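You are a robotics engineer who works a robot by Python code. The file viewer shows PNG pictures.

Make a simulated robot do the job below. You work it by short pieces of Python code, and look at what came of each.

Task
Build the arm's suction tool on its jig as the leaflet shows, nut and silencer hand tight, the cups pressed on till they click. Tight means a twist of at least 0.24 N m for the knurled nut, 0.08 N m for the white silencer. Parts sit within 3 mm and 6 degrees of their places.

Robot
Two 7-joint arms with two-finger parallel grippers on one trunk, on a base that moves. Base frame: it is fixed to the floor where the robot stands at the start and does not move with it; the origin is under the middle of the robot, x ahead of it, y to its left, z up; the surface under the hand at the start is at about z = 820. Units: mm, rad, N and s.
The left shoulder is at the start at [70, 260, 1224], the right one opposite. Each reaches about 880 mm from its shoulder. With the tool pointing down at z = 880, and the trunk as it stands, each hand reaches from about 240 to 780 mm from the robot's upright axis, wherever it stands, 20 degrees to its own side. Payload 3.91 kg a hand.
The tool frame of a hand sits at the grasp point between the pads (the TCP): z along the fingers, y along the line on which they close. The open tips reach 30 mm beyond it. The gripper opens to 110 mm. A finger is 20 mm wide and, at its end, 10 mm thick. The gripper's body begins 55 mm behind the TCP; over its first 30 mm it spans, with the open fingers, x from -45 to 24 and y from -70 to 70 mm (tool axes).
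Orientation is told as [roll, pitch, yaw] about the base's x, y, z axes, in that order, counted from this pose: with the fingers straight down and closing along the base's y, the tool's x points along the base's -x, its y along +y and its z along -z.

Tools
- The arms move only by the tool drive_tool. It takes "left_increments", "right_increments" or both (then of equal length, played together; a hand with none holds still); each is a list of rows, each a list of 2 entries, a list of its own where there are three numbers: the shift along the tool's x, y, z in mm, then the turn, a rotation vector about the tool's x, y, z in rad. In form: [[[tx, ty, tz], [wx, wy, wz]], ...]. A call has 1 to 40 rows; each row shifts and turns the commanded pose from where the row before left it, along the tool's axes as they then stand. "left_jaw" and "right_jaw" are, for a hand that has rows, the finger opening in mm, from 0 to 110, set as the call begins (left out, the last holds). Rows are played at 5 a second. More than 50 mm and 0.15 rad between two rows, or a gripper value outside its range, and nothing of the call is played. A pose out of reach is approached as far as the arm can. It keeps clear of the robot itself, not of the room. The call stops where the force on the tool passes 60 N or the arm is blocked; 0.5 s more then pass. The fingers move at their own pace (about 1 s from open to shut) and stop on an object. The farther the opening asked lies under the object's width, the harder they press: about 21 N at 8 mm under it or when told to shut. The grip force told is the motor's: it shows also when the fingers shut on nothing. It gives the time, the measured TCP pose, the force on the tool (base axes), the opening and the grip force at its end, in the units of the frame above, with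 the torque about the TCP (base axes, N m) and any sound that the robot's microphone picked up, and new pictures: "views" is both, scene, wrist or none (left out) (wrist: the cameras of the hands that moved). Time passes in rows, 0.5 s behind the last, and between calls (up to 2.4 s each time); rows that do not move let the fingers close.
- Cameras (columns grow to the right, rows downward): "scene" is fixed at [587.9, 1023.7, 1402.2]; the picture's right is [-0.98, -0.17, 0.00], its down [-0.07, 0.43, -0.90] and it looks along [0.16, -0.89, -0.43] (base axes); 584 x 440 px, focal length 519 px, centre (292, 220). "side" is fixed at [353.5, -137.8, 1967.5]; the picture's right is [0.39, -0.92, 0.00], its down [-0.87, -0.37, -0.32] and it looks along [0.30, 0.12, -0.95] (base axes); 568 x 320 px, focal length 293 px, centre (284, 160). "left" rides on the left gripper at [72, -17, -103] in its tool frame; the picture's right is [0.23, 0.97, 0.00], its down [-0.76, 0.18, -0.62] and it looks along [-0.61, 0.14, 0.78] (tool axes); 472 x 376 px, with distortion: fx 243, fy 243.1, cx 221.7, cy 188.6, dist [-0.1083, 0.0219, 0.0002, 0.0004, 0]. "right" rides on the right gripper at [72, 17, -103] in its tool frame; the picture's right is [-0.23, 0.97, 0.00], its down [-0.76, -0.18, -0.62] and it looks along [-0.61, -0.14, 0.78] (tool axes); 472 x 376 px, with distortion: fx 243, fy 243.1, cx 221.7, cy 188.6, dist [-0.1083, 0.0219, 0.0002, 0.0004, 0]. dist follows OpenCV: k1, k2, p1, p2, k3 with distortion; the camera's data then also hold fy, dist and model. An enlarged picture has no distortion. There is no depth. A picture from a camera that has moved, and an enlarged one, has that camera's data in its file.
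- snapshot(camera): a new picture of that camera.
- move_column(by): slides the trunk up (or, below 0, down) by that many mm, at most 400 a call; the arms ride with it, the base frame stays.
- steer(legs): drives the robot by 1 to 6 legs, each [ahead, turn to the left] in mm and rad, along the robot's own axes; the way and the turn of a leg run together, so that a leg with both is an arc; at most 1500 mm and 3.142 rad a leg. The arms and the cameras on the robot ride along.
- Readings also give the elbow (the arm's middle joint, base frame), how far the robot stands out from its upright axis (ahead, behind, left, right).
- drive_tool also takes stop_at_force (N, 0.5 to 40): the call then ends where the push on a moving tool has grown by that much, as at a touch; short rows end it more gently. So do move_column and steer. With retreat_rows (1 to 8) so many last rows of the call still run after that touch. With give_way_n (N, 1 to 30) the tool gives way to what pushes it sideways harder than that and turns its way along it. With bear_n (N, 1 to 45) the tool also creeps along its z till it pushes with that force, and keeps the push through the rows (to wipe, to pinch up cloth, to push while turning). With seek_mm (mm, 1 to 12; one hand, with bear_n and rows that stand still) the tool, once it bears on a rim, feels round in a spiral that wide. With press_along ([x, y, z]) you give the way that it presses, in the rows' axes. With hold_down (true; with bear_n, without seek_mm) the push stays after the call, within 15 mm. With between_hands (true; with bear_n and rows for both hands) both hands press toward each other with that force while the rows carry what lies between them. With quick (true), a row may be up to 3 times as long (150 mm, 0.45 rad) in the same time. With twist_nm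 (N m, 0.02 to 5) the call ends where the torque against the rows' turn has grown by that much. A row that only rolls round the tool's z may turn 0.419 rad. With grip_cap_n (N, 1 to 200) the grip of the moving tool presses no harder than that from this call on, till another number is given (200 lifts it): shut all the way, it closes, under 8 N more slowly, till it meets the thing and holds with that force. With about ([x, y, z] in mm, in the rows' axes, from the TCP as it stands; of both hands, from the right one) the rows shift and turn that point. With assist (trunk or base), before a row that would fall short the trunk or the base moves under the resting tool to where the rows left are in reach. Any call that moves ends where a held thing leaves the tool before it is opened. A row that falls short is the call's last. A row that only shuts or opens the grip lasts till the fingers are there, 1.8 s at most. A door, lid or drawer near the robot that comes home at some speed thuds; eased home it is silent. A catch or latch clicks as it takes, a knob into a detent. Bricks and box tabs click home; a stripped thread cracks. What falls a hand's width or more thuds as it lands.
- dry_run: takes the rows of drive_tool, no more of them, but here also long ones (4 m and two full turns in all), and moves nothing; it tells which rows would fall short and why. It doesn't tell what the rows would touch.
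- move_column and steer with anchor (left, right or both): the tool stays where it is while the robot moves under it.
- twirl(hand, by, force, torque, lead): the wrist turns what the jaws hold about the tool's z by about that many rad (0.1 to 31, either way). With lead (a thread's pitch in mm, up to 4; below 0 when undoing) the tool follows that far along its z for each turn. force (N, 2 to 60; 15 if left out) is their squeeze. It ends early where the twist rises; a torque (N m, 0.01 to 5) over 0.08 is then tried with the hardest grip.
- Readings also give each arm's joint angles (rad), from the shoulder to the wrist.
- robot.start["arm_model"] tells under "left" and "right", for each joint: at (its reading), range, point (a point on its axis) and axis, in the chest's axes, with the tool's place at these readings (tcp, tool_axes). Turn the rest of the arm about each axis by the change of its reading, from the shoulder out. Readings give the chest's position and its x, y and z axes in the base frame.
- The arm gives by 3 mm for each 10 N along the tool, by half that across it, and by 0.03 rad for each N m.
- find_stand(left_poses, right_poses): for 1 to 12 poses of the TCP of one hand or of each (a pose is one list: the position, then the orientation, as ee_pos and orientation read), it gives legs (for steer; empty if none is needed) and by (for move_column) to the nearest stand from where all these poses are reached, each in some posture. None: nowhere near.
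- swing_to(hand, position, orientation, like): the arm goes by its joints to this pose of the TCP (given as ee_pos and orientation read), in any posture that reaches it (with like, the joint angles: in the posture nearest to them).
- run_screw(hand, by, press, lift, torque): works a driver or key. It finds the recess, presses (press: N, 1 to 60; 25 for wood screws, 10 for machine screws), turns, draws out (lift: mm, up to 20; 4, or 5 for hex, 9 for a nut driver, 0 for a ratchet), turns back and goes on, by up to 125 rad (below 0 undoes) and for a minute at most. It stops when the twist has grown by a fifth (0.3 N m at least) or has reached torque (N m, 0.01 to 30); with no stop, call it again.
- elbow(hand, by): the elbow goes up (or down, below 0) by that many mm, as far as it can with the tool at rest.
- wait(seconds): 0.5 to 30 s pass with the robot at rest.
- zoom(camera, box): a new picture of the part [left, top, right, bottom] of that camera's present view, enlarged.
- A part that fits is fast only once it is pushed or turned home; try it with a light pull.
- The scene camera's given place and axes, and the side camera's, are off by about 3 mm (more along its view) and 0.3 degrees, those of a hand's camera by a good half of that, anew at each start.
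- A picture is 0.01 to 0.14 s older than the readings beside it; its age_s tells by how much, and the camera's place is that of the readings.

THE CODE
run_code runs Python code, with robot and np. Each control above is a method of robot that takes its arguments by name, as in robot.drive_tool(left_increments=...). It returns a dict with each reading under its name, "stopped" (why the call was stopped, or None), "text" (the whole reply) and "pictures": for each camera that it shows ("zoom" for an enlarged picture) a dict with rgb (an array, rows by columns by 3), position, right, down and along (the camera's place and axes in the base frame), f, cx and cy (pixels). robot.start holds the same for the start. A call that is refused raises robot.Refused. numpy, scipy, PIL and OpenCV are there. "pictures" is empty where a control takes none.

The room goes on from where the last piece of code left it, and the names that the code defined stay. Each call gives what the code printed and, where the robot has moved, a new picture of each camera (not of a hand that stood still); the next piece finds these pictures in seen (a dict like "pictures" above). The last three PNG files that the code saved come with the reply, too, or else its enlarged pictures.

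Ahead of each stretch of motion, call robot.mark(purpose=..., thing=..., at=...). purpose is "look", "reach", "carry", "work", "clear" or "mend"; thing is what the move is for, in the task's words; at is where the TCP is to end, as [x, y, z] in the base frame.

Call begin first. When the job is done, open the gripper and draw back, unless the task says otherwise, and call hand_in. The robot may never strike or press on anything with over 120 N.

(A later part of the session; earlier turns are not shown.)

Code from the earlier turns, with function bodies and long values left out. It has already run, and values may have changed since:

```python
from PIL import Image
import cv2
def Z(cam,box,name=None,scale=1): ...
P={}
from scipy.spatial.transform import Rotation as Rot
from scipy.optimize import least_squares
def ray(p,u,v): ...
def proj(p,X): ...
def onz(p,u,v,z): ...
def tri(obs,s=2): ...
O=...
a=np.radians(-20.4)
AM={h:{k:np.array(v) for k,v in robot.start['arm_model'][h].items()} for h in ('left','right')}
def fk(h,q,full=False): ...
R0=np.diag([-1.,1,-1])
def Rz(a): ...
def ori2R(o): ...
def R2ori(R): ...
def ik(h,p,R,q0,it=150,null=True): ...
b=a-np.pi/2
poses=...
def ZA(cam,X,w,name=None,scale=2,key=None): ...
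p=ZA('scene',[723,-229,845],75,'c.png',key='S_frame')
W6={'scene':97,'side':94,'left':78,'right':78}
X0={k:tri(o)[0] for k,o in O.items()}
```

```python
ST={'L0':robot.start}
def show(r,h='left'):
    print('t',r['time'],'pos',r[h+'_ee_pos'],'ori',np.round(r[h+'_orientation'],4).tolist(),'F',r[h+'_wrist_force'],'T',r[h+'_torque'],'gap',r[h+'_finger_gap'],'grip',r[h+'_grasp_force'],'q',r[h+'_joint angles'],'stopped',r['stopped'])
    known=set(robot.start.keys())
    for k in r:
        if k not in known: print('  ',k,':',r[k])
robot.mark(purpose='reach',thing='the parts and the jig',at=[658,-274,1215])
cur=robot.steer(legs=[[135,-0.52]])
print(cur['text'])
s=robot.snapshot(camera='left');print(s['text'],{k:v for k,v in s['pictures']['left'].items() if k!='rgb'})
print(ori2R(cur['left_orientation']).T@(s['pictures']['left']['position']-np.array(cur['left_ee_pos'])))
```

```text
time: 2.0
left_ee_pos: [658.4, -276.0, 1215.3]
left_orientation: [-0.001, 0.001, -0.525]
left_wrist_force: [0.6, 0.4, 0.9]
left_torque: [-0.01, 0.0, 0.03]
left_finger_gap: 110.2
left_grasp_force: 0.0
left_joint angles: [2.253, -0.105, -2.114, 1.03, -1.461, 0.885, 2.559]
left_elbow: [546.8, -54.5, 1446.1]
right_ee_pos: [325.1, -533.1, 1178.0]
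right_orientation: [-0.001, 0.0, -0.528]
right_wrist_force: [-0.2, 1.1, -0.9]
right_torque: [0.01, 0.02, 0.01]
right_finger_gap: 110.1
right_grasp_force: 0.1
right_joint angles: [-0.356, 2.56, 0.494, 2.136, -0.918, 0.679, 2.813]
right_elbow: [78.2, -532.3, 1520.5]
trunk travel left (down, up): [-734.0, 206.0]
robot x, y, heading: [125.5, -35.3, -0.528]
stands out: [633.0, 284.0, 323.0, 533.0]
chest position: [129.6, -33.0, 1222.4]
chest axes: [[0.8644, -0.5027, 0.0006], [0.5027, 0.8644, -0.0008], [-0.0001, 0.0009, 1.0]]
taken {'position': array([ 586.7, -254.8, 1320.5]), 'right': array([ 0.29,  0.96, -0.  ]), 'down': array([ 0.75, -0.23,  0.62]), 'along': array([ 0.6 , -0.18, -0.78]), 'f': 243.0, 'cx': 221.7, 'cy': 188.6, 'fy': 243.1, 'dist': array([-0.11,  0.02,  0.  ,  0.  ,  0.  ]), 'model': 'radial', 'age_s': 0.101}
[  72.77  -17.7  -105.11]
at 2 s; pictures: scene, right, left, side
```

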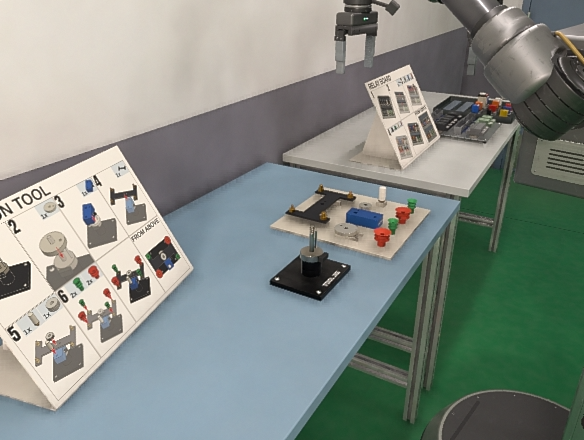

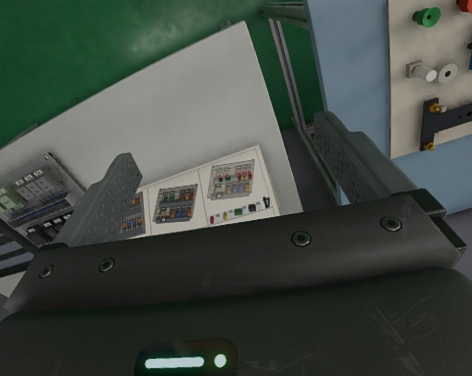

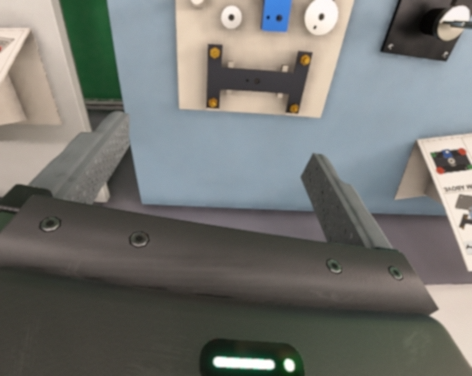

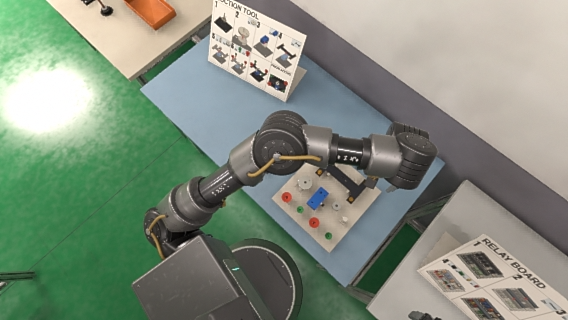

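```python
from scipy.ndimage import map_coordinates,gaussian_filter
for k in P:
    if 'cam' not in P[k]: P[k]['cam']={'S':'scene','D':'side','L':'left','R':'right'}[k[0]]
for n in ('disc_c','blk_c','nut','fr_c','stud'): ZA('left',X0[n],78,key='L1_'+n)
for n in ('nut','sil'): ZA('right',X0[n],78,key='R1_'+n)
LOG=[(robot.start,robot.start['pictures']['left']),(cur,s['pictures']['left'])]
CAMS=['scene','side','left','right']
CAL={c:np.zeros(6) for c in CAMS}
def camR(p):
    M=np.array([p['right'],p['down'],p['along']]).T;U,_,V=np.linalg.svd(M);return U@V
def C(p,cal=None):
    if isinstance(p,str):p=P[p]
    c=(cal or CAL)[p['cam']]
    if '_R' not in p:p['_R']=camR(p)
    R=p['_R'];q=dict(p);q['position']=p['position']+R@c[:3];R=R@cv2.Rodrigues(c[3:]*1e-3)[0]
    q['right'],q['down'],q['along']=R.T;return q
OBS={}  # (point,pic)->(u,v,sigma)
for n,o in O.items():
    for k,u,v in o: OBS[n,k]=(u/2,v/2,0.7)
OBS['stud','S_stud']=(564/2,70/2,1);OBS['pin','S_stud']=(657/2,166/2,1)
OBS['stud','L0_stud']=(490/2,546/2,1);OBS['pin','L0_stud']=(311/2,349/2,1)
OBS['stud','R0_stud']=(930/2,460/2,1);OBS['pin','R0_stud']=(765/2,393/2,1)
XP=dict(X0)
def bundle(verbose=True):
    names=sorted({n for n,k in OBS});keys=list(OBS);pics=sorted({k for n,k in OBS})
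    sig=np.concatenate([np.array([3,3,6,5,5,5])*(1 if c in('scene','side') else .6) for c in CAMS])
    idx={k:[i for i,kk in enumerate(keys) if kk[1]==k] for k in pics}
    ni=np.array([names.index(n) for n,k in keys]);uv=np.array([OBS[k] for k in keys])
    Xi=np.array([XP[n] for n in names])
    def f(x):
        cal={c:x[6*i:6*i+6] for i,c in enumerate(CAMS)};X=x[24:].reshape(-1,3)
        r=np.zeros((len(keys),2))
        for k in pics: r[idx[k]]=proj(C(k,cal),X[ni[idx[k]]])
        r=(r-uv[:,:2])/uv[:,2:]
        return np.r_[r.ravel(),x[:24]/sig,(X-Xi).ravel()/50,EXTRA(cal,dict(zip(names,X)))]
    x0=np.r_[np.concatenate([CAL[c] for c in CAMS]),Xi.ravel()]
    s=least_squares(f,x0,loss='soft_l1',f_scale=2.5)
    sd=np.sqrt(np.diag(np.linalg.inv(s.jac.T@s.jac)))
    for i,c in enumerate(CAMS):
        CAL[c]=s.x[6*i:6*i+6]
        if verbose:print(c,CAL[c],'+-',sd[6*i:6*i+6])
    for i,n in enumerate(names):
        XP[n]=s.x[24+3*i:27+3*i]
        if verbose:print(n,XP[n],'+-',sd[24+3*i:27+3*i])
    r=s.fun[:2*len(keys)].reshape(-1,2)
    print('rms',np.sqrt((r**2).mean()),[(keys[i],(r[i]*uv[i,2]).round(1).tolist()) for i in np.where(np.abs(r).max(1)>2.5)[0]])
EXTRA=lambda cal,X:[]
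bundle()
def fitc(p,X,r,arc=(0,360),win=4,fixr=False,n=90,sign=0,ret=False):
    """fit horizontal circle at height X[2]; returns centre, radius, rms px"""
    p=C(p);im=gaussian_filter(p['rgb'].astype(float),(0.7,0.7,0));H,W=im.shape[:2]
    X=np.array(X,float)
    arcs=arc if isinstance(arc[0],(tuple,list)) else [arc]
    th=np.radians(np.concatenate([np.linspace(a0,a1,max(5,int(n*(a1-a0)/360)),endpoint=False) for a0,a1 in arcs]))
    e=np.c_[np.cos(th),np.sin(th),0*th];tg=np.c_[-np.sin(th),np.cos(th),0*th]
    for w in (win,max(2.5,win/2),2.):
        uv=proj(p,X+r*e);t=proj(p,X+r*e+0.01*tg)-uv;t/=np.linalg.norm(t,axis=1)[:,None]
        nn=np.c_[t[:,1],-t[:,0]];nn*=np.sign(((uv-proj(p,X))*nn).sum(1))[:,None]
        ss=np.arange(-w,w+.01,0.1);q=uv[:,None]+ss[None,:,None]*nn[:,None]
        val=np.stack([map_coordinates(im[...,c],[q[...,1]-.5,q[...,0]-.5],order=3,mode='nearest') for c in range(3)],-1)
        g=np.gradient(val,axis=1)*10
        g=np.linalg.norm(g,axis=2) if sign==0 else sign*g.sum(2)/1.7
        j=g.argmax(1);E=q[np.arange(len(j)),j]
        ok=(j>0)&(j<len(ss)-1)&(E[:,0]>2)&(E[:,0]<W-2)&(E[:,1]>2)&(E[:,1]<H-2)&(g.max(1)>2.5)
        E=E[ok];nk=nn[ok];ek=e[ok]
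        if len(E)<6: return None
        def f(x):
            return ((proj(p,np.r_[x[:2],X[2]]+(r if fixr else x[2])*ek)-E)*nk).sum(1)
        s=least_squares(f,[X[0],X[1]] if fixr else [X[0],X[1],r],loss='soft_l1',f_scale=0.3)
        X[:2]=s.x[:2]
        if not fixr:r=s.x[2]
    out=(X,r,np.median(np.abs(s.fun)),ok.mean())
    return out+(E,) if ret else out
RAD=dict(disc_c=5.5,disc_h=3,blk_c=5.5,blk_h=3,blk_s=4.2,nut=5.3,fr_c=5.5,fr_h=3,sil=9)
def inside(p,X,m=10):
    p=C(p);u,v=proj(p,X);H,W=p['rgb'].shape[:2];return m<u<W-m and m<v<H-m
for n in RAD:
    for k in P:
        if k in('S0','D0') or 'fing' in k or 'tray' in k or not inside(k,XP[n],20):continue
        if k.split('_')[1][:2]!=n[:2]:continue
        o=fitc(k,XP[n],RAD[n])
        if o: print(n,k,o[0]-XP[n],'r %.2f res %.2f ok %.2f'%o[1:])
Image.fromarray(P['L1_stud']['rgb']).resize((944,752),Image.LANCZOS).save('a.png')
```

```text
scene [ 1.69 -0.91 -3.16 -0.46  3.41 -3.05] +- [2.37 2.47 4.5  2.4  2.15 2.86]
side [-0.52  0.01 -1.85 -1.3  -3.32  1.47] +- [2.69 2.68 4.02 2.59 2.57 3.1 ]
left [ 0.26 -0.69  1.73 -1.02 -0.71  2.11] +- [1.48 1.39 2.47 2.52 2.45 1.79]
right [-0.11  1.02  2.59 -1.76 -1.7  -1.33] +- [1.61 1.5  2.3  2.58 2.58 1.78]
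blk_c [ 629.37 -170.83  855.91] +- [2.16 1.65 3.04]
blk_h [ 623.5  -187.86  855.69] +- [2.16 1.58 3.04]
blk_s [ 580.4  -153.74  856.09] +- [2.08 1.62 3.02]
disc_c [646.84 -99.93 846.1 ] +- [2.15 1.64 2.95]
disc_h [ 659.87 -112.49  845.88] +- [2.18 1.65 2.98]
fr_c [ 720.2  -227.92  847.63] +- [2.4  1.7  3.16]
fr_h [ 713.94 -244.7   847.87] +- [2.41 1.72 3.19]
j1 [638.42  60.72 837.33] +- [2.05 1.7  2.76]
j2 [678.89 169.57 837.46] +- [2.08 1.93 2.68]
j3 [769.1  135.89 837.26] +- [2.27 1.93 2.73]
nut [ 607.16 -244.82  846.84] +- [2.19 1.67 3.19]
pin [697.72  81.34 924.77] +- [2.03 1.66 2.47]
sil [ 564.92 -287.23  881.58] +- [2.14 1.71 3.17]
stud [704.01  98.06 941.75] +- [2.02 1.68 2.41]
tray_c1 [539.22  -0.87 829.33] +- [1.96 1.62 2.82]
rms 0.46208398384646565 []
disc_c S_disc_c [-0.12  0.32  0.  ] r 5.26 res 0.20 ok 1.00
disc_c D_disc_c [-0.21 -0.28  0.  ] r 5.25 res 0.09 ok 1.00
disc_c L0_disc_c [ 0.25 -0.19  0.  ] r 5.31 res 0.10 ok 1.00
disc_c R0_disc_c [-7.98 10.24  0.  ] r 18.42 res 0.52 ok 0.10
disc_c L1_disc_c [0.62 0.51 0.  ] r 5.41 res 0.31 ok 1.00
disc_h S_disc_c [-0.15  0.14  0.  ] r 2.76 res 0.11 ok 1.00
disc_h D_disc_c [-0.2  -0.19  0.  ] r 2.72 res 0.10 ok 1.00
disc_h L0_disc_c [ 0.25 -0.11  0.  ] r 2.85 res 0.19 ok 1.00
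disc_h L1_disc_c [0.57 0.63 0.  ] r 2.87 res 0.22 ok 1.00
blk_c S_blk [-0.    0.05  0.  ] r 5.15 res 0.10 ok 1.00
blk_c D_blk [-0.11 -0.17  0.  ] r 5.27 res 0.10 ok 1.00
blk_c L0_blk [0.15 0.01 0.  ] r 5.26 res 0.10 ok 1.00
blk_c R0_blk [ 0.25 -0.19  0.  ] r 6.46 res 0.56 ok 0.38
blk_c L1_blk_c [0.63 0.61 0.  ] r 5.37 res 0.11 ok 1.00
blk_h S_blk [-0.09 -0.4   0.  ] r 2.67 res 0.09 ok 1.00
blk_h D_blk [-0.09 -0.19  0.  ] r 2.74 res 0.09 ok 1.00
blk_h L0_blk [ 0.21 -0.07  0.  ] r 2.73 res 0.10 ok 1.00
blk_h R0_blk [0.44 0.02 0.  ] r 2.82 res 0.09 ok 1.00
blk_h L1_blk_c [0.58 0.64 0.  ] r 2.86 res 0.20 ok 1.00
blk_s S_blk [-0.05  0.08  0.  ] r 3.80 res 0.10 ok 1.00
blk_s D_blk [-0.27 -0.21  0.  ] r 3.91 res 0.10 ok 1.00
blk_s L0_blk [ 0.09 -0.01  0.  ] r 3.88 res 0.10 ok 1.00
nut S_nut [-0.19 -0.33  0.  ] r 5.18 res 0.00 ok 1.00
nut D_nut [-0.07 -0.13  0.  ] r 5.23 res 0.09 ok 1.00
nut L0_nut [ 0.15 -0.05  0.  ] r 5.26 res 0.00 ok 1.00
nut R0_nut [ 0.29 -0.07  0.  ] r 5.31 res 0.01 ok 1.00
nut L1_nut [0.51 0.51 0.  ] r 5.20 res 0.10 ok 1.00
nut R1_nut [ 1.92 -2.63  0.  ] r 5.30 res 0.04 ok 1.00
fr_c S_frame [-0.13  0.06  0.  ] r 5.25 res 0.20 ok 1.00
fr_c S_fr_c [-0.15 -0.21  0.  ] r 5.22 res 0.10 ok 1.00
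fr_c D_fr_c [-0.83 -0.09  0.  ] r 4.62 res 0.28 ok 0.94
fr_c L0_fr_c [ 0.61 -0.22  0.  ] r 5.10 res 0.30 ok 0.82
fr_c R0_fr_c [0.78 0.07 0.  ] r 5.25 res 0.16 ok 0.98
fr_c L1_fr_c [0.85 0.37 0.  ] r 5.48 res 0.65 ok 0.98
fr_h S_frame [-0.23  0.58  0.  ] r 2.70 res 0.11 ok 1.00
fr_h S_fr_c [-0.18  0.34  0.  ] r 2.69 res 0.11 ok 1.00
fr_h D_fr_c [-0.11 -0.27  0.  ] r 2.96 res 0.10 ok 1.00
fr_h L0_fr_c [ 0.24 -0.2   0.  ] r 2.76 res 0.10 ok 1.00
fr_h R0_fr_c [ 0.52 -0.18  0.  ] r 2.78 res 0.19 ok 1.00
fr_h L1_fr_c [0.77 0.33 0.  ] r 2.96 res 0.29 ok 1.00
sil S_sil [-0.05 -0.01  0.  ] r 9.09 res 0.25 ok 1.00
sil D_sil [-0.03 -0.36  0.  ] r 8.84 res 0.11 ok 0.99
sil L0_sil [ 0.14 -0.11  0.  ] r 8.96 res 0.21 ok 0.70
sil R0_sil [ 0.23 -0.28  0.  ] r 8.90 res 0.21 ok 0.99
sil R1_sil [ 0.21 -0.61  0.  ] r 9.42 res 1.01 ok 0.48
at 2 s; pictures: a.png
```

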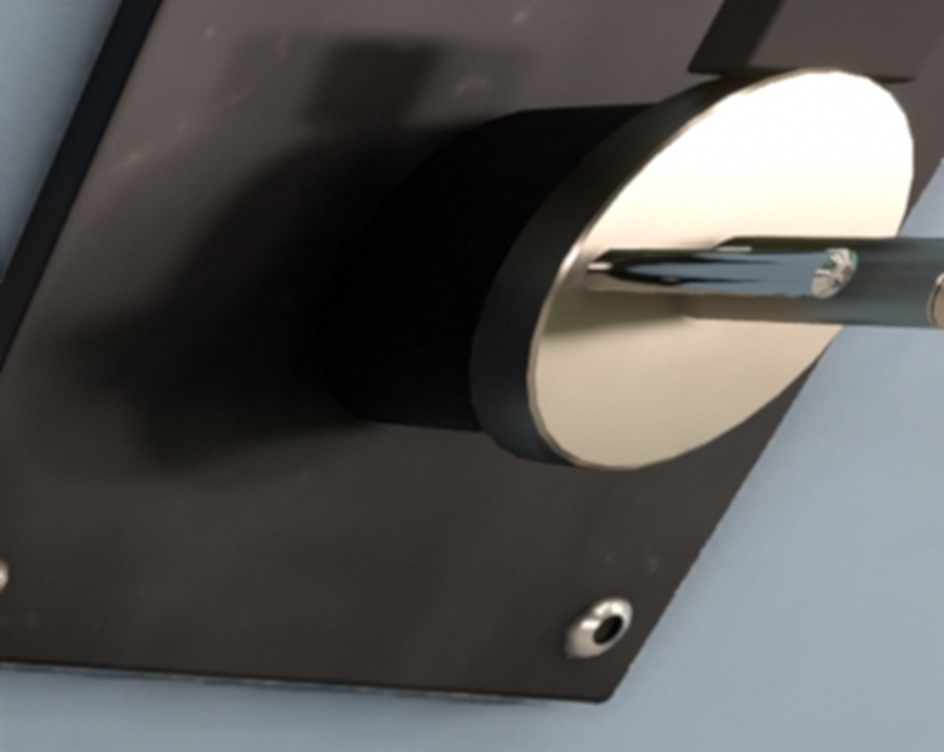

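```python
RAD=dict(disc_c=5.25,disc_h=2.75,blk_c=5.25,blk_h=2.75,blk_s=3.87,nut=5.25,fr_c=5.25,fr_h=2.75,sil=9)
def auto(n,k,win=4,sig=0.25,verbose=False):
    if not inside(k,XP[n],15):return
    o=fitc(k,XP[n],RAD[n],win=win)
    if verbose and o:print(n,k,o[0]-XP[n],'r %.2f res %.2f ok %.2f'%o[1:])
    if o and abs(o[1]-RAD[n])<0.2 and o[2]<0.35 and o[3]>0.9:
        OBS[n,k]=(*proj(C(k),o[0]),sig);return o
for n in RAD:
    for k in P:
        if k in('S0','D0') or 'fing' in k or 'tray' in k or k.split('_')[1][:2]!=n[:2]:continue
        auto(n,k,sig=0.5 if n[:2] in('fr','si') else 0.25)
for n,k in list(OBS):
    if n in RAD and 'tray' in k: del OBS[n,k]
bundle()
```

```text
scene [ 3.37 -0.44 -2.47  0.71  1.54 -0.64] +- [2.34 2.21 3.4  1.76 1.68 2.09]
side [-0.74 -0.13 -1.09 -0.77 -2.19  2.13] +- [2.57 2.57 2.17 2.38 2.31 1.72]
left [-0.12 -0.29  2.58 -0.53 -1.97  1.56] +- [0.91 1.3  1.91 2.19 1.42 1.15]
right [-0.51  1.6   3.42 -1.73 -1.42 -1.14] +- [0.94 1.25 1.8  2.08 2.1  1.37]
blk_c [ 630.23 -171.53  856.2 ] +- [1.68 0.92 2.56]
blk_h [ 624.32 -188.52  856.2 ] +- [1.66 0.9  2.58]
blk_s [ 581.21 -154.49  856.22] +- [1.55 0.88 2.56]
disc_c [ 647.7  -100.86  846.24] +- [1.73 1.03 2.51]
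disc_h [ 660.65 -113.3   846.18] +- [1.76 1.03 2.52]
fr_c [ 721.   -228.5   848.34] +- [1.96 1.02 2.64]
fr_h [ 714.73 -245.49  848.27] +- [1.94 1.   2.66]
j1 [639.17  59.78 837.43] +- [1.73 1.32 2.43]
j2 [679.59 168.48 837.52] +- [1.85 1.57 2.37]
j3 [769.77 134.78 837.51] +- [2.08 1.6  2.39]
nut [ 607.93 -245.47  847.29] +- [1.64 0.84 2.68]
pin [698.23  80.45 925.02] +- [1.8  1.34 2.21]
sil [ 565.78 -288.02  881.75] +- [1.53 0.8  2.67]
stud [704.47  97.15 942.  ] +- [1.8  1.37 2.17]
tray_c1 [540.08  -1.55 829.38] +- [1.47 1.15 2.49]
rms 0.44977232682974394 []
at 2 s; pictures: none, as the robot has not moved
```

```python
def save(k,name,s=2,marks=(),gain=1):
    p=C(k);im=np.array(Image.fromarray(p['rgb']).resize((p['rgb'].shape[1]*s,p['rgb'].shape[0]*s),Image.LANCZOS))
    if gain!=1: im=(255*(im/255.)**(1/gain)).astype(np.uint8)
    for M in marks:
        for u,v in np.atleast_2d(proj(p,M))*s:
            if abs(u)<5000 and abs(v)<5000: cv2.circle(im,(int((u-.5)*16),int((v-.5)*16)),18,(255,0,255),-1,cv2.LINE_AA,4)
    Image.fromarray(im).save(name)
def circ(X,r,n=36):
    t=np.linspace(0,2*np.pi,n,endpoint=False);return np.array(X)+r*np.c_[np.cos(t),np.sin(t),0*t]
def mount():
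    global MR,MT
    Rs=Rot.from_matrix([ori2R(r['left_orientation']).T@camR(p) for r,p in LOG]);MR=Rs.mean().as_matrix()
    T=np.array([(camR(p)@MR.T).T@(p['position']-np.array(r['left_ee_pos'])) for r,p in LOG]);MT=T.mean(0)
    return T,(Rs*Rs.mean().inv()).as_rotvec()*1e3
print(mount(),MR.T.round(4).tolist())
def hand(p):
    if isinstance(p,str):p=P[p]
    R=camR(p)@MR.T;return p['position']-R@MT,R
def toolray(k,u,v):
    o,d=ray(C(k),u,v);t,R=hand(k);return R.T@(o-t),R.T@d
for u,v in((388,403),(497,199)):
    o,d=toolray('L0_fingA',u/2,v/2);print(o,o+d*(55.1-o[1])/d[1])
t,R=hand('L0_fingA')
for u,v in((389,590),(630,600),(510,629),(412,300),(656,312)):
    o,d=ray(C('S_fing0'),u/2,v/2);o=R.T@(o-t);d=R.T@d;print(o+d*(60-o[1])/d[1])
save('L0_fingB','a.png');save('S_disc_c','b.png',marks=[circ(XP['disc_c'],27),circ(XP['disc_c']-[0,0,10],27)])
save('S_stud','c.png',marks=[circ(XP['stud']-[0,0,60],24),circ(XP['stud']-[0,0,60],5),circ(XP['stud'],4),circ(XP['pin']-[0,0,43],2.5,12)])
```

```text
(array([[  71.4 ,  -16.8 , -105.35],
       [  72.66,  -17.87, -105.16]]), array([[-0.46,  0.83, -1.7 ],
       [ 0.46, -0.83,  1.7 ]])) [[0.2261, 0.9741, -0.0006], [-0.7613, 0.1763, -0.624], [-0.6077, 0.1415, 0.7814]]
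[  70.65  -17.14 -103.06] [-9.33 55.1  27.05]
[  70.65  -17.14 -103.06] [10.08 55.1  27.07]
[-9.96 60.   26.  ]
[11.21 60.   26.02]
[ 0.93 60.   29.04]
[-9.8  60.    0.33]
[11.38 60.    0.61]
at 2 s; pictures: a.png, b.png, c.png
```

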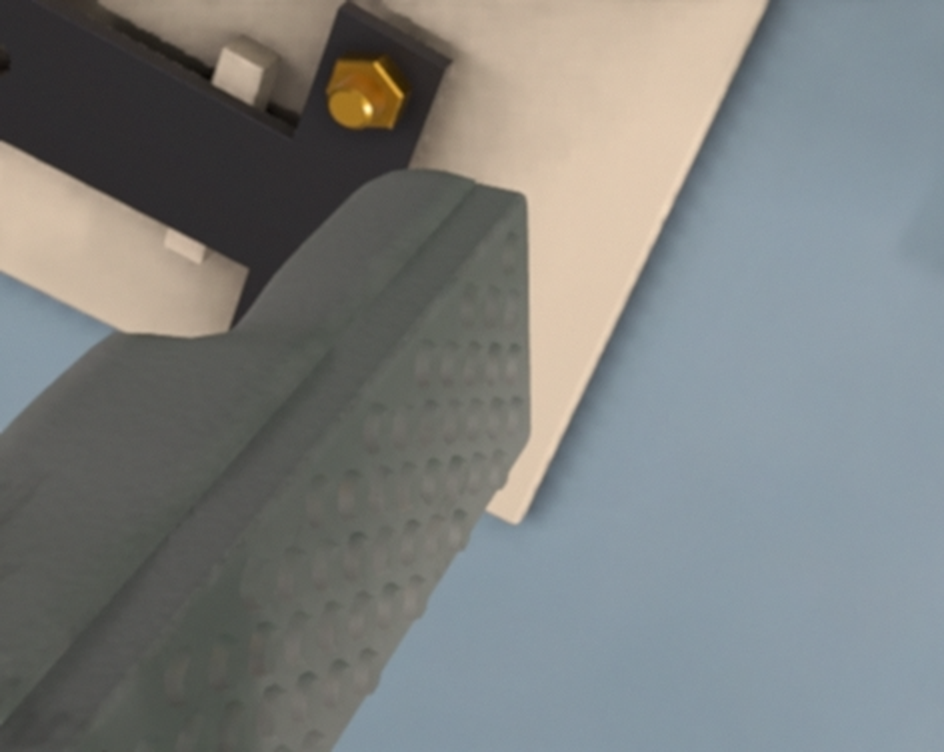

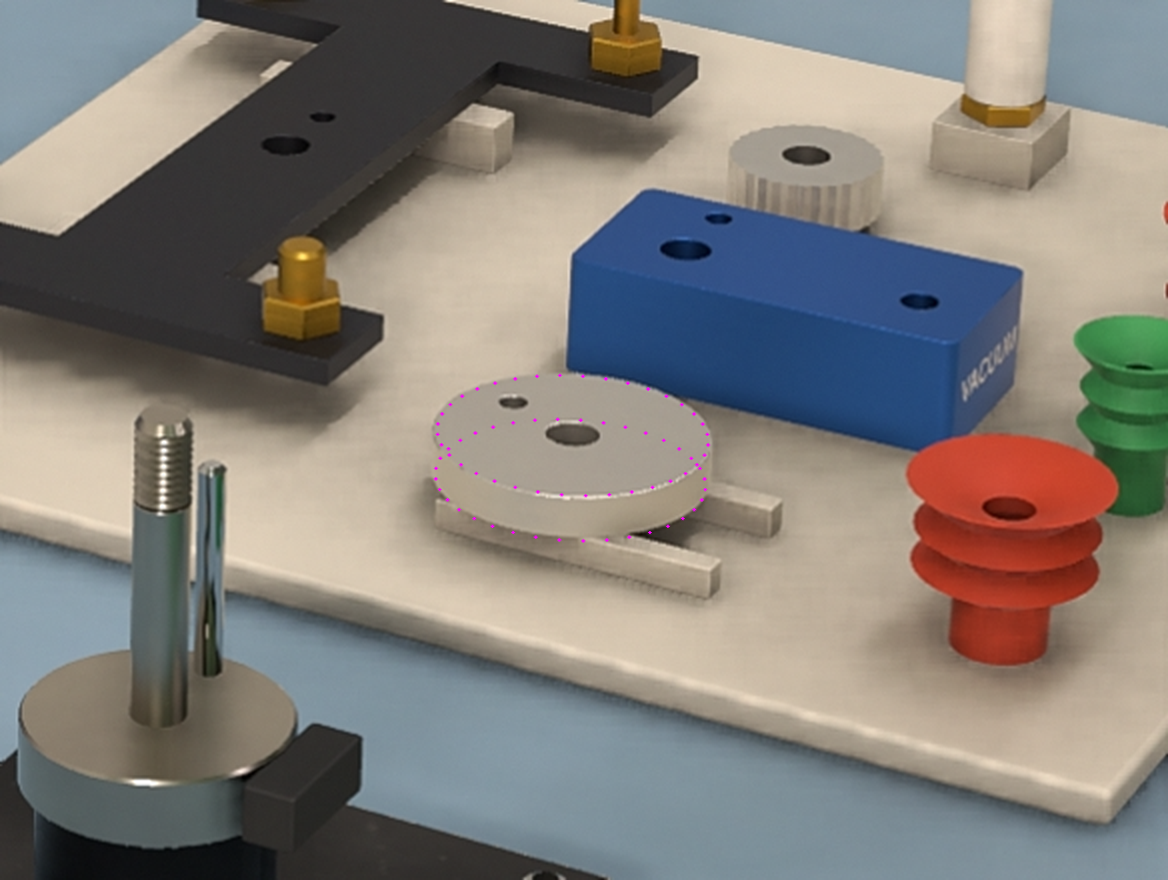

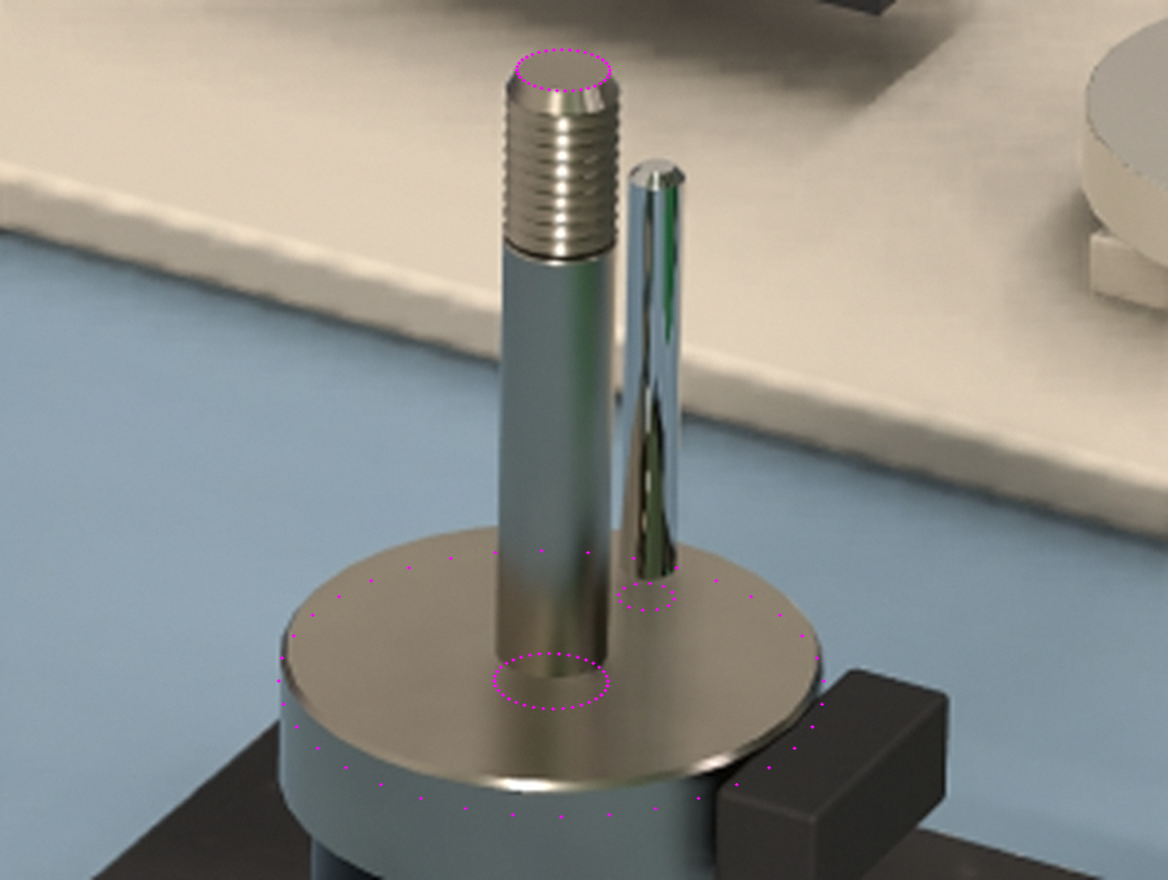

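```python
for u,v in((526,193),(529,440)):
    o,d=toolray('L0_fingB',u/2,v/2);print(o+d*(-55.1-o[1])/d[1])
def now(log=True):
    global HP,HR,HY,SN
    SN=robot.snapshot(camera='left')['pictures']['left'];SN['cam']='left'
    if log: LOG.append((cur,{k:v for k,v in SN.items() if k!='rgb'}))
    HP,HR=hand(SN);HY=R2ori(HR)[2]
    return HP,R2ori(HR)
def path(pts,rad=40):
    pts=[np.array(p,float) for p in pts];out=[pts[0]]
    for i in range(1,len(pts)-1):
        a_,b_,c_=pts[i-1:i+2];l1=np.linalg.norm(b_-a_);l2=np.linalg.norm(c_-b_)
        rr=rad[i-1] if hasattr(rad,'__len__') else rad
        r1=min(rr,l1*(0.5 if i>1 else 0.9));r2=min(rr,l2*(0.5 if i<len(pts)-2 else 0.9))
        p0=b_+(a_-b_)/l1*r1;p2=b_+(c_-b_)/l2*r2
        for t in np.linspace(0,1,15): out.append((1-t)**2*p0+2*t*(1-t)*b_+t*t*p2)
    out.append(pts[-1]);out=np.array(out)
    s=np.r_[0,np.cumsum(np.linalg.norm(np.diff(out,axis=0),axis=1))]
    return out,s
def mkrows(pts,yaw=None,v=38,rad=40,turn=(0,1),R=None,nmin=2,w=0.13):
    out,s=path([HP]+list(pts),rad);L=s[-1]
    R1=R if R is not None else (HR if yaw is None else ori2R([0,0,yaw]))
    rv=Rot.from_matrix(HR.T@R1).as_rotvec()
    for n in range(nmin,41):
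        t=(np.arange(n)+.5);ramp=min(3,n/2);vel=np.minimum(1,np.minimum(t,n-t)/ramp)
        f=np.r_[0,np.cumsum(vel)]/vel.sum()
        g=np.clip((f-turn[0])/(turn[1]-turn[0]),0,1)
        if np.diff(f).max()*L<=v and np.diff(g).max()*np.linalg.norm(rv)<=w:break
    Pp=np.array([np.interp(f*L,s,out[:,i]) for i in range(3)]).T
    Rs=[HR@Rot.from_rotvec(rv*x).as_matrix() for x in g]
    return [[(Rs[i].T@(Pp[i+1]-Pp[i])).tolist(),Rot.from_matrix(Rs[i].T@Rs[i+1]).as_rotvec().tolist()] for i in range(n)]
STILL=[[0,0,0],[0,0,0]]
def drive(rows,**kw):
    global cur
    cur=robot.drive_tool(left_increments=rows,**kw);show(cur)
    p,o=now();print('  hand',p,(o).round(4).tolist());return cur
def go(pts,yaw=None,v=38,rad=40,turn=(0,1),R=None,nmin=2,pre=0,post=0,**kw):
    return drive([STILL]*pre+mkrows(pts,yaw,v,rad,turn,R,nmin)+[STILL]*post,**kw)
def mark(purpose,thing,at): robot.mark(purpose=purpose,thing=thing,at=[float(round(x,1)) for x in at])
print(now(False))
T=np.r_[XP['disc_c'][:2],903]
rows=mkrows([T+[0,0,90],T],-0.72,rad=70,turn=(0,0.85));print(len(rows),robot.dry_run(left_increments=rows)['text'])
mark('reach','spacer disc',T)
drive(rows,left_jaw=72);print(T)
```

```text
[ 12.49 -55.1   22.15]
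[ -6.21 -55.1   21.99]
(array([ 657.59, -276.15, 1215.21]), array([-0.  ,  0.  , -0.53]))
13 every row is in reach
t 5.0 pos [649.8, -101.5, 902.9] ori [0.002, -0.001, -0.717] F [0.7, -0.3, 0.5] T [0.03, 0.01, 0.02] gap 72.1 grip 0.1 q [1.792, 0.436, -2.15, 1.922, -1.052, 0.026, 2.813] stopped None
   left joints allow a turn about the tool's z of : [5.934, -0.175]
  hand [ 649.25 -102.71  902.33] [0.0015, -0.0008, -0.7171]
[ 647.7  -100.86  903.  ]
at 5 s; pictures: scene, left, side
```

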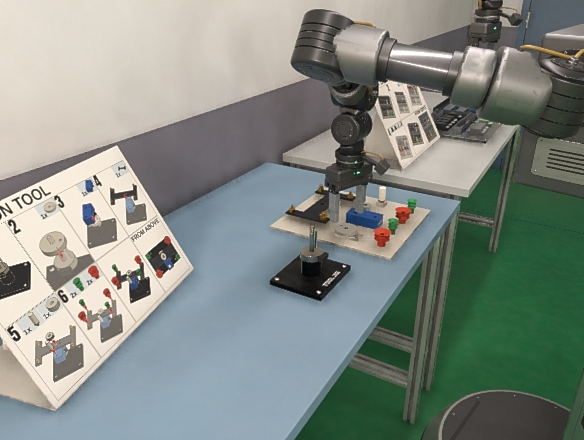

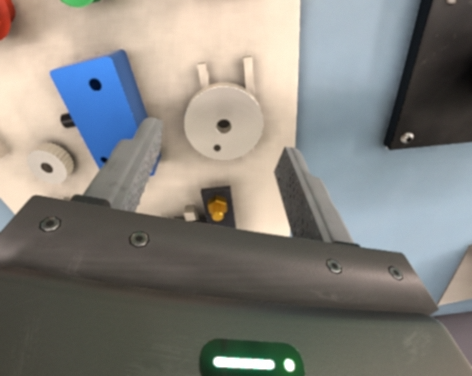

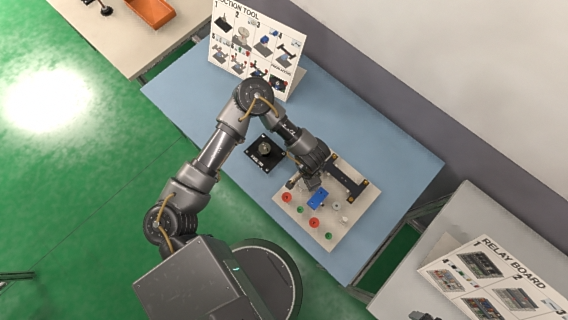

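```python
for n in ('disc_c','blk_s','nut','j1','blk_h'): ZA('left',XP[n],78,key='L2_'+n)
XP['j4']=XP['j1']+XP['j3']-XP['j2']
ZA('left',XP['j4'],78,key='L2_j4')
ZA('left',HP+HR@[0,36,22],78,key='L2_fingA');ZA('left',HP+HR@[0,-36,22],78,key='L2_fingB')
ZA('scene',HP+[0,0,-25],60,'b.png',key='S_fing2')
ZA('side',XP['stud']-[0,0,60],94,'c.png',key='D_jig')
def tile(keys,name,s=1,cols=2,gain=1):
    ims=[cv2.resize(P[k]['rgb'] if isinstance(k,str) else k['rgb'],None,fx=s,fy=s,interpolation=cv2.INTER_CUBIC) for k in keys]
    H=max(i.shape[0] for i in ims);W=max(i.shape[1] for i in ims);rows=-(-len(ims)//cols)
    out=np.zeros((H*rows,W*cols,3),np.uint8)
    for j,i in enumerate(ims): out[j//cols*H:j//cols*H+i.shape[0],j%cols*W:j%cols*W+i.shape[1]]=i
    if gain!=1: out=(255*(out/255.)**(1/gain)).astype(np.uint8)
    Image.fromarray(out).save(name)
tile(['L2_fingA','L2_fingB','L2_j1','L2_j4'],'a.png')
for n,k in (('disc_c','L2_disc_c'),('disc_h','L2_disc_c'),('blk_s','L2_blk_s'),('nut','L2_nut')): auto(n,k,win=14,sig=0.4,verbose=True)
```

```text
disc_c L2_disc_c [ 0.93 -0.74  0.  ] r 5.37 res 0.29 ok 1.00
disc_h L2_disc_c [ 0.87 -0.67  0.  ] r 2.91 res 0.20 ok 1.00
blk_s L2_blk_s [ 1.12 -0.53  0.  ] r 3.97 res 0.29 ok 1.00
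nut L2_nut [1.05 0.1  0.  ] r 5.25 res 0.09 ok 1.00
at 5 s; pictures: b.png, c.png, a.png
```

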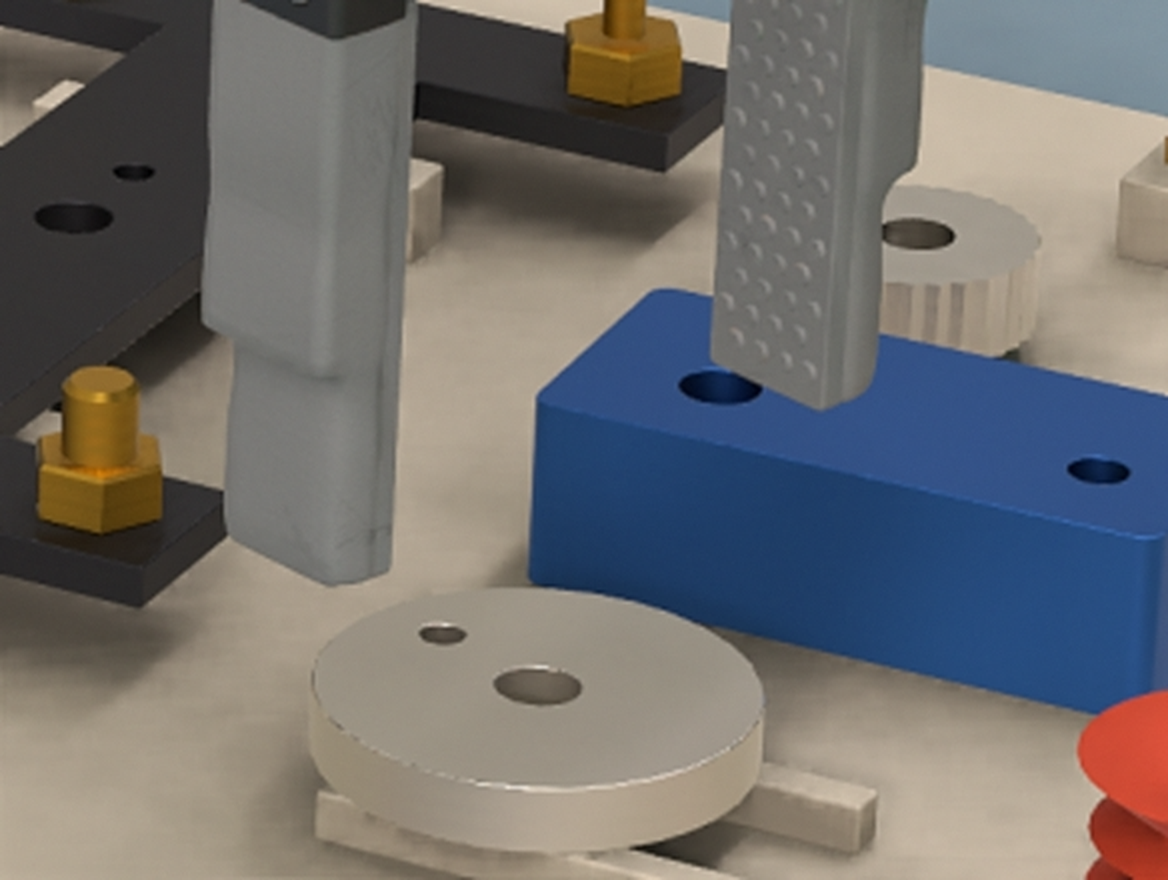

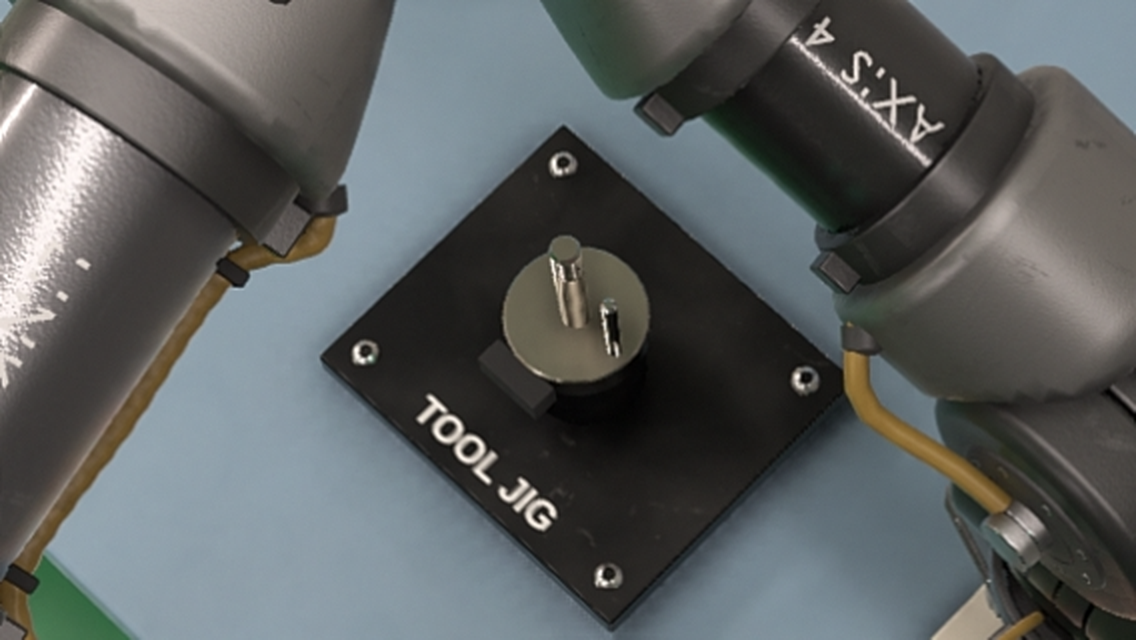

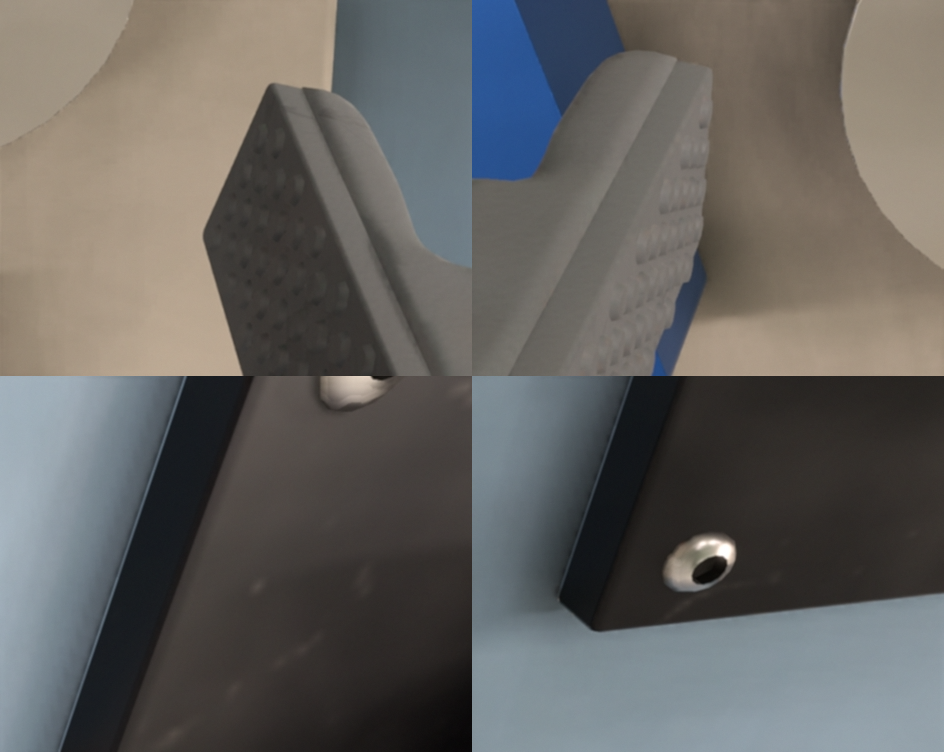

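```python
print(mount())
FO=[('L0_fingA','L0_fingA',110.15,1,1,497/2,199/2),('L0_fingA','L0_fingA',110.15,-1,1,388/2,403/2),('L0_fingB','L0_fingA',110.15,1,-1,526/2,193/2),('L0_fingB','L0_fingA',110.15,-1,-1,529/2,440/2),
('L2_fingA','L2_fingA',72.1,1,1,272,82),('L2_fingA','L2_fingA',72.1,-1,1,202,237),('L2_fingB','L2_fingA',72.1,1,-1,241,67),
('S_fing2','L2_fingA',72.1,1,1,391/2,572/2),('S_fing2','L2_fingA',72.1,1,-1,822/2,409/2),('S_fing2','L2_fingA',72.1,-1,-1,711/2,364/2)]
XP['pad']=np.array([10,.6,26.]);XP['dT']=np.zeros(3)
def bundle(verbose=True):
    names=sorted({n for n,k in OBS})+['pad','dT'];keys=list(OBS);pics=sorted({k for n,k in OBS})
    sig=np.concatenate([np.array([3,3,6,5,5,5])*(1 if c in('scene','side') else .6) for c in CAMS])
    idx={k:[i for i,kk in enumerate(keys) if kk[1]==k] for k in pics}
    ni=np.array([names.index(n) for n,k in keys]);uv=np.array([OBS[k] for k in keys])
    Xi=np.array([XP[n] for n in names]);HH={o[1]:hand(o[1]) for o in FO}
    # points whose names start with 'h_' ride with the hand (tool axes)
    TT=np.zeros((len(keys),3));RR=np.tile(np.eye(3),(len(keys),1,1))
    for i,(n,k) in enumerate(keys):
        if n[:2]=='h_': TT[i],RR[i]=hand(P[k].get('hp',P[k]))
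    for k in pics:C(k)
    ci=np.array([CAMS.index(P[k]['cam']) for n,k in keys]);CR=np.array([P[k]['_R'] for n,k in keys]);CP=np.array([P[k]['position'] for n,k in keys]);K=np.array([[P[k]['f'],P[k]['cx'],P[k]['cy']] for n,k in keys])
    def f(x):
        cal={c:x[6*i:6*i+6] for i,c in enumerate(CAMS)};X=x[24:].reshape(-1,3);cc=x[:24].reshape(4,6)
        dR=Rot.from_rotvec(cc[:,3:]*1e-3).as_matrix()
        Y=np.einsum('nij,nj->ni',RR,X[ni])+TT
        Y=np.einsum('nji,nj->ni',CR,Y-CP)-cc[ci,:3];Y=np.einsum('nji,nj->ni',dR[ci],Y)
        r=(K[:,1:]+K[:,:1]*Y[:,:2]/Y[:,2:]-uv[:,:2])/uv[:,2:]
        w,e,zt=X[-2];ex=[proj(C(k,cal),HH[h][0]+HH[h][1]@(X[-1]+[sx*w,sy*(g/2+e),zt]))-[u,v] for k,h,g,sx,sy,u,v in FO]
        return np.r_[r.ravel(),x[:24]/sig,(X-Xi).ravel()/50,X[-1]/(0.7/np.sqrt(len(LOG))),EXTRA(cal,dict(zip(names,X))),np.ravel(ex)/1.2]
    x0=np.r_[np.concatenate([CAL[c] for c in CAMS]),Xi.ravel()]
    s=least_squares(f,x0,loss='soft_l1',f_scale=2.5)
    sd=np.sqrt(np.diag(np.linalg.inv(s.jac.T@s.jac)))
    for i,c in enumerate(CAMS):
        CAL[c]=s.x[6*i:6*i+6]
        if verbose is True or c=='left':print(c,CAL[c],'+-',sd[6*i:6*i+6])
    for i,n in enumerate(names):
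        XP[n]=s.x[24+3*i:27+3*i]
        if verbose is True or (verbose and n in verbose):print(n,XP[n],'+-',sd[24+3*i:27+3*i])
    r=s.fun[:2*len(keys)].reshape(-1,2)
    print('rms %.2f'%np.sqrt((r**2).mean()),[(keys[i],(r[i]*uv[i,2]).round(1).tolist()) for i in np.where(np.abs(r).max(1)>2.5)[0]],'fing %.1f'%np.abs(s.fun[-2*len(FO):]).max())
def EXTRA(cal,X):
    return np.array([X['j1'][2]-X['j2'][2],X['j1'][2]-X['j3'][2],X['j1'][2]-X['j4'][2],X['blk_c'][2]-X['blk_s'][2],X['blk_c'][2]-X['blk_h'][2],X['disc_c'][2]-X['disc_h'][2],X['fr_c'][2]-X['fr_h'][2]])/0.1
for n,u,v in (('j3',563,162),('j2',365,351),('j4',805,378.5),('j1',608.5,574.5),('stud',565,248.5)): OBS[n,'D_jig']=(u/2,v/2,0.6)
OBS['j4','L2_j4']=(710-472,569-376,1.2);OBS['j4','L_jig']=(146/2,447/2,0.7);OBS['j4','R0_stud']=(112/2,322/2,.7);OBS['j4','L1_stud']=(608/2,628/2,.7)
OBS['pin','S_stud']=(657/2,166/2,0.5)
bundle()
```

```text
(array([[  71.39,  -16.78, -105.36],
       [  72.65,  -17.85, -105.17],
       [  71.64,  -18.59, -104.69]]), array([[-0.64,  0.78, -1.73],
       [ 0.28, -0.88,  1.67],
       [ 0.36,  0.1 ,  0.07]]))
scene [ 0.42  2.57 -6.37  3.57  2.23  0.47] +- [1.25 1.79 1.72 1.08 0.95 1.2 ]
side [-1.75  0.5  -3.41  1.28 -0.81  2.41] +- [2.27 2.27 1.74 1.97 1.95 0.85]
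left [ 1.25 -0.41  1.32 -5.53 -4.49  0.65] +- [0.26 1.06 1.34 0.49 0.63 0.32]
right [ 0.59  2.26  2.2  -4.05 -4.26 -1.57] +- [0.76 1.25 1.46 1.95 1.87 0.83]
blk_c [ 631.76 -171.75  856.67] +- [0.23 0.34 1.67]
blk_h [ 625.82 -188.76  856.71] +- [0.23 0.34 1.68]
blk_s [ 582.59 -154.57  856.64] +- [0.21 0.32 1.67]
disc_c [ 649.41 -101.    846.43] +- [0.27 0.34 1.68]
disc_h [ 662.39 -113.47  846.44] +- [0.27 0.35 1.68]
fr_c [ 722.79 -228.97  849.05] +- [0.31 0.44 1.72]
fr_h [ 716.5  -246.05  849.05] +- [0.29 0.43 1.72]
j1 [641.1   60.27 837.26] +- [0.38 0.42 1.68]
j2 [681.8  169.36 837.25] +- [0.44 0.46 1.68]
j3 [772.27 135.48 837.27] +- [0.47 0.5  1.69]
j4 [731.33  26.79 837.26] +- [0.45 0.44 1.69]
nut [ 609.37 -245.79  847.93] +- [0.2  0.34 1.68]
pin [700.2   81.05 925.06] +- [0.38 0.38 1.65]
sil [ 566.96 -288.32  882.59] +- [0.24 0.35 1.7 ]
stud [706.47  97.84 942.  ] +- [0.39 0.38 1.66]
tray_c1 [541.62  -1.29 829.13] +- [0.36 0.45 1.67]
pad [ 9.86  0.92 26.27] +- [0.07 0.1  1.72]
dT [ 0.48 -0.2   0.  ] +- [0.36 0.26 0.4 ]
rms 38.02 [(('j4', 'L1_stud'), [-309.7, -20.2])] fing 1.5
at 5 s; pictures: none, as the robot has not moved
```

```python
OBS['j3','L1_stud']=OBS.pop(('j4','L1_stud'))
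_E=EXTRA
def EXTRA(cal,X): return np.r_[_E(cal,X),(X['j1'][2]-837.25)/0.02]
bundle()
for a_,b_ in(('stud','pin'),('disc_c','disc_h'),('blk_c','blk_h'),('blk_s','blk_c'),('fr_c','fr_h'),('j2','j1'),('j3','j4'),('j2','j3'),('j1','j4')):
    d=XP[b_]-XP[a_];print(a_,b_,'%.2f %.2f'%(np.hypot(*d[:2]),np.degrees(np.arctan2(d[1],d[0]))))
print(now(False))
```

```text
scene [ 1.41  2.07 -4.99  2.97  1.93  0.05] +- [1.32 1.2  1.63 1.06 0.99 1.19]
side [-2.01 -0.18 -2.18  0.23 -0.84  2.05] +- [2.28 2.25 0.89 1.93 1.97 0.87]
left [ 1.   -0.91  1.27 -5.5  -3.58  0.81] +- [0.26 0.44 0.27 0.53 0.68 0.34]
right [ 0.78  2.32  2.31 -3.02 -4.15 -1.96] +- [0.76 1.   0.96 1.85 1.85 0.84]
blk_c [ 631.32 -171.51  856.54] +- [0.24 0.37 0.31]
blk_h [ 625.4  -188.52  856.56] +- [0.23 0.37 0.31]
blk_s [ 582.2  -154.38  856.51] +- [0.21 0.35 0.31]
disc_c [ 648.92 -100.81  846.38] +- [0.27 0.38 0.26]
disc_h [ 661.89 -113.26  846.38] +- [0.27 0.39 0.26]
fr_c [ 722.27 -228.69  848.83] +- [0.31 0.47 0.37]
fr_h [ 716.01 -245.74  848.83] +- [0.28 0.46 0.37]
j1 [640.54  60.3  837.25] +- [0.39 0.44 0.02]
j2 [681.14 169.27 837.25] +- [0.46 0.49 0.1 ]
j3 [771.3  135.23 837.23] +- [0.46 0.52 0.1 ]
j4 [730.33  26.61 837.27] +- [0.45 0.46 0.1 ]
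nut [ 609.   -245.53  847.7 ] +- [0.2  0.37 0.34]
pin [699.59  81.07 925.  ] +- [0.39 0.4  0.25]
sil [ 566.68 -288.05  882.35] +- [0.24 0.38 0.47]
stud [705.86  97.84 941.94] +- [0.41 0.41 0.27]
tray_c1 [541.17  -1.22 829.19] +- [0.37 0.47 0.42]
pad [ 9.86  0.89 26.45] +- [0.07 0.1  0.52]
dT [ 0.92 -0.4   0.  ] +- [0.4  0.26 0.4 ]
rms 0.57 [] fing 1.4
stud pin 17.91 -110.51
disc_c disc_h 17.98 -43.85
blk_c blk_h 18.00 -109.22
blk_s blk_c 52.03 -19.23
fr_c fr_h 18.17 -110.18
j2 j1 116.29 -110.44
j3 j4 116.09 -110.67
j2 j3 96.37 -20.68
j1 j4 95.90 -20.56
(array([ 649.43, -102.31,  902.52]), array([ 0.  , -0.  , -0.72]))
at 5 s; pictures: none, as the robot has not moved
```

```python
T=np.r_[(XP['disc_c']-HR@XP['dT'])[:2],865]
mark('reach','spacer disc',T)
go([T],yaw=-0.717,v=14);print(T)
ZA('scene',HP+[0,0,-25],60,'a.png',key='S_fing3');ZA('left',XP['disc_c'],78,key='L3_disc_c')
for n,k in (('disc_c','L3_disc_c'),('disc_h','L3_disc_c')): auto(n,k,win=8,sig=0.4,verbose=True)
```

```text
t 6.7 pos [649.6, -101.2, 866.4] ori [0.004, -0.002, -0.719] F [0.6, -0.6, -0.3] T [-0.02, 0.01, 0.0] gap 72.1 grip 0.1 q [1.684, 0.447, -2.114, 1.871, -1.07, -0.045, 2.765] stopped None
   left joints allow a turn about the tool's z of : [5.76, -0.175]
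  hand [ 647.82 -100.22  865.88] [0.0027, -0.0014, -0.718]
[ 649.87 -101.11  865.  ]
disc_c L3_disc_c [-1.5   0.64  0.  ] r 5.42 res 0.35 ok 0.99
disc_h L3_disc_c [-1.47  0.6   0.  ] r 2.96 res 0.27 ok 1.00
at 7 s; pictures: scene, left, side, a.png
```

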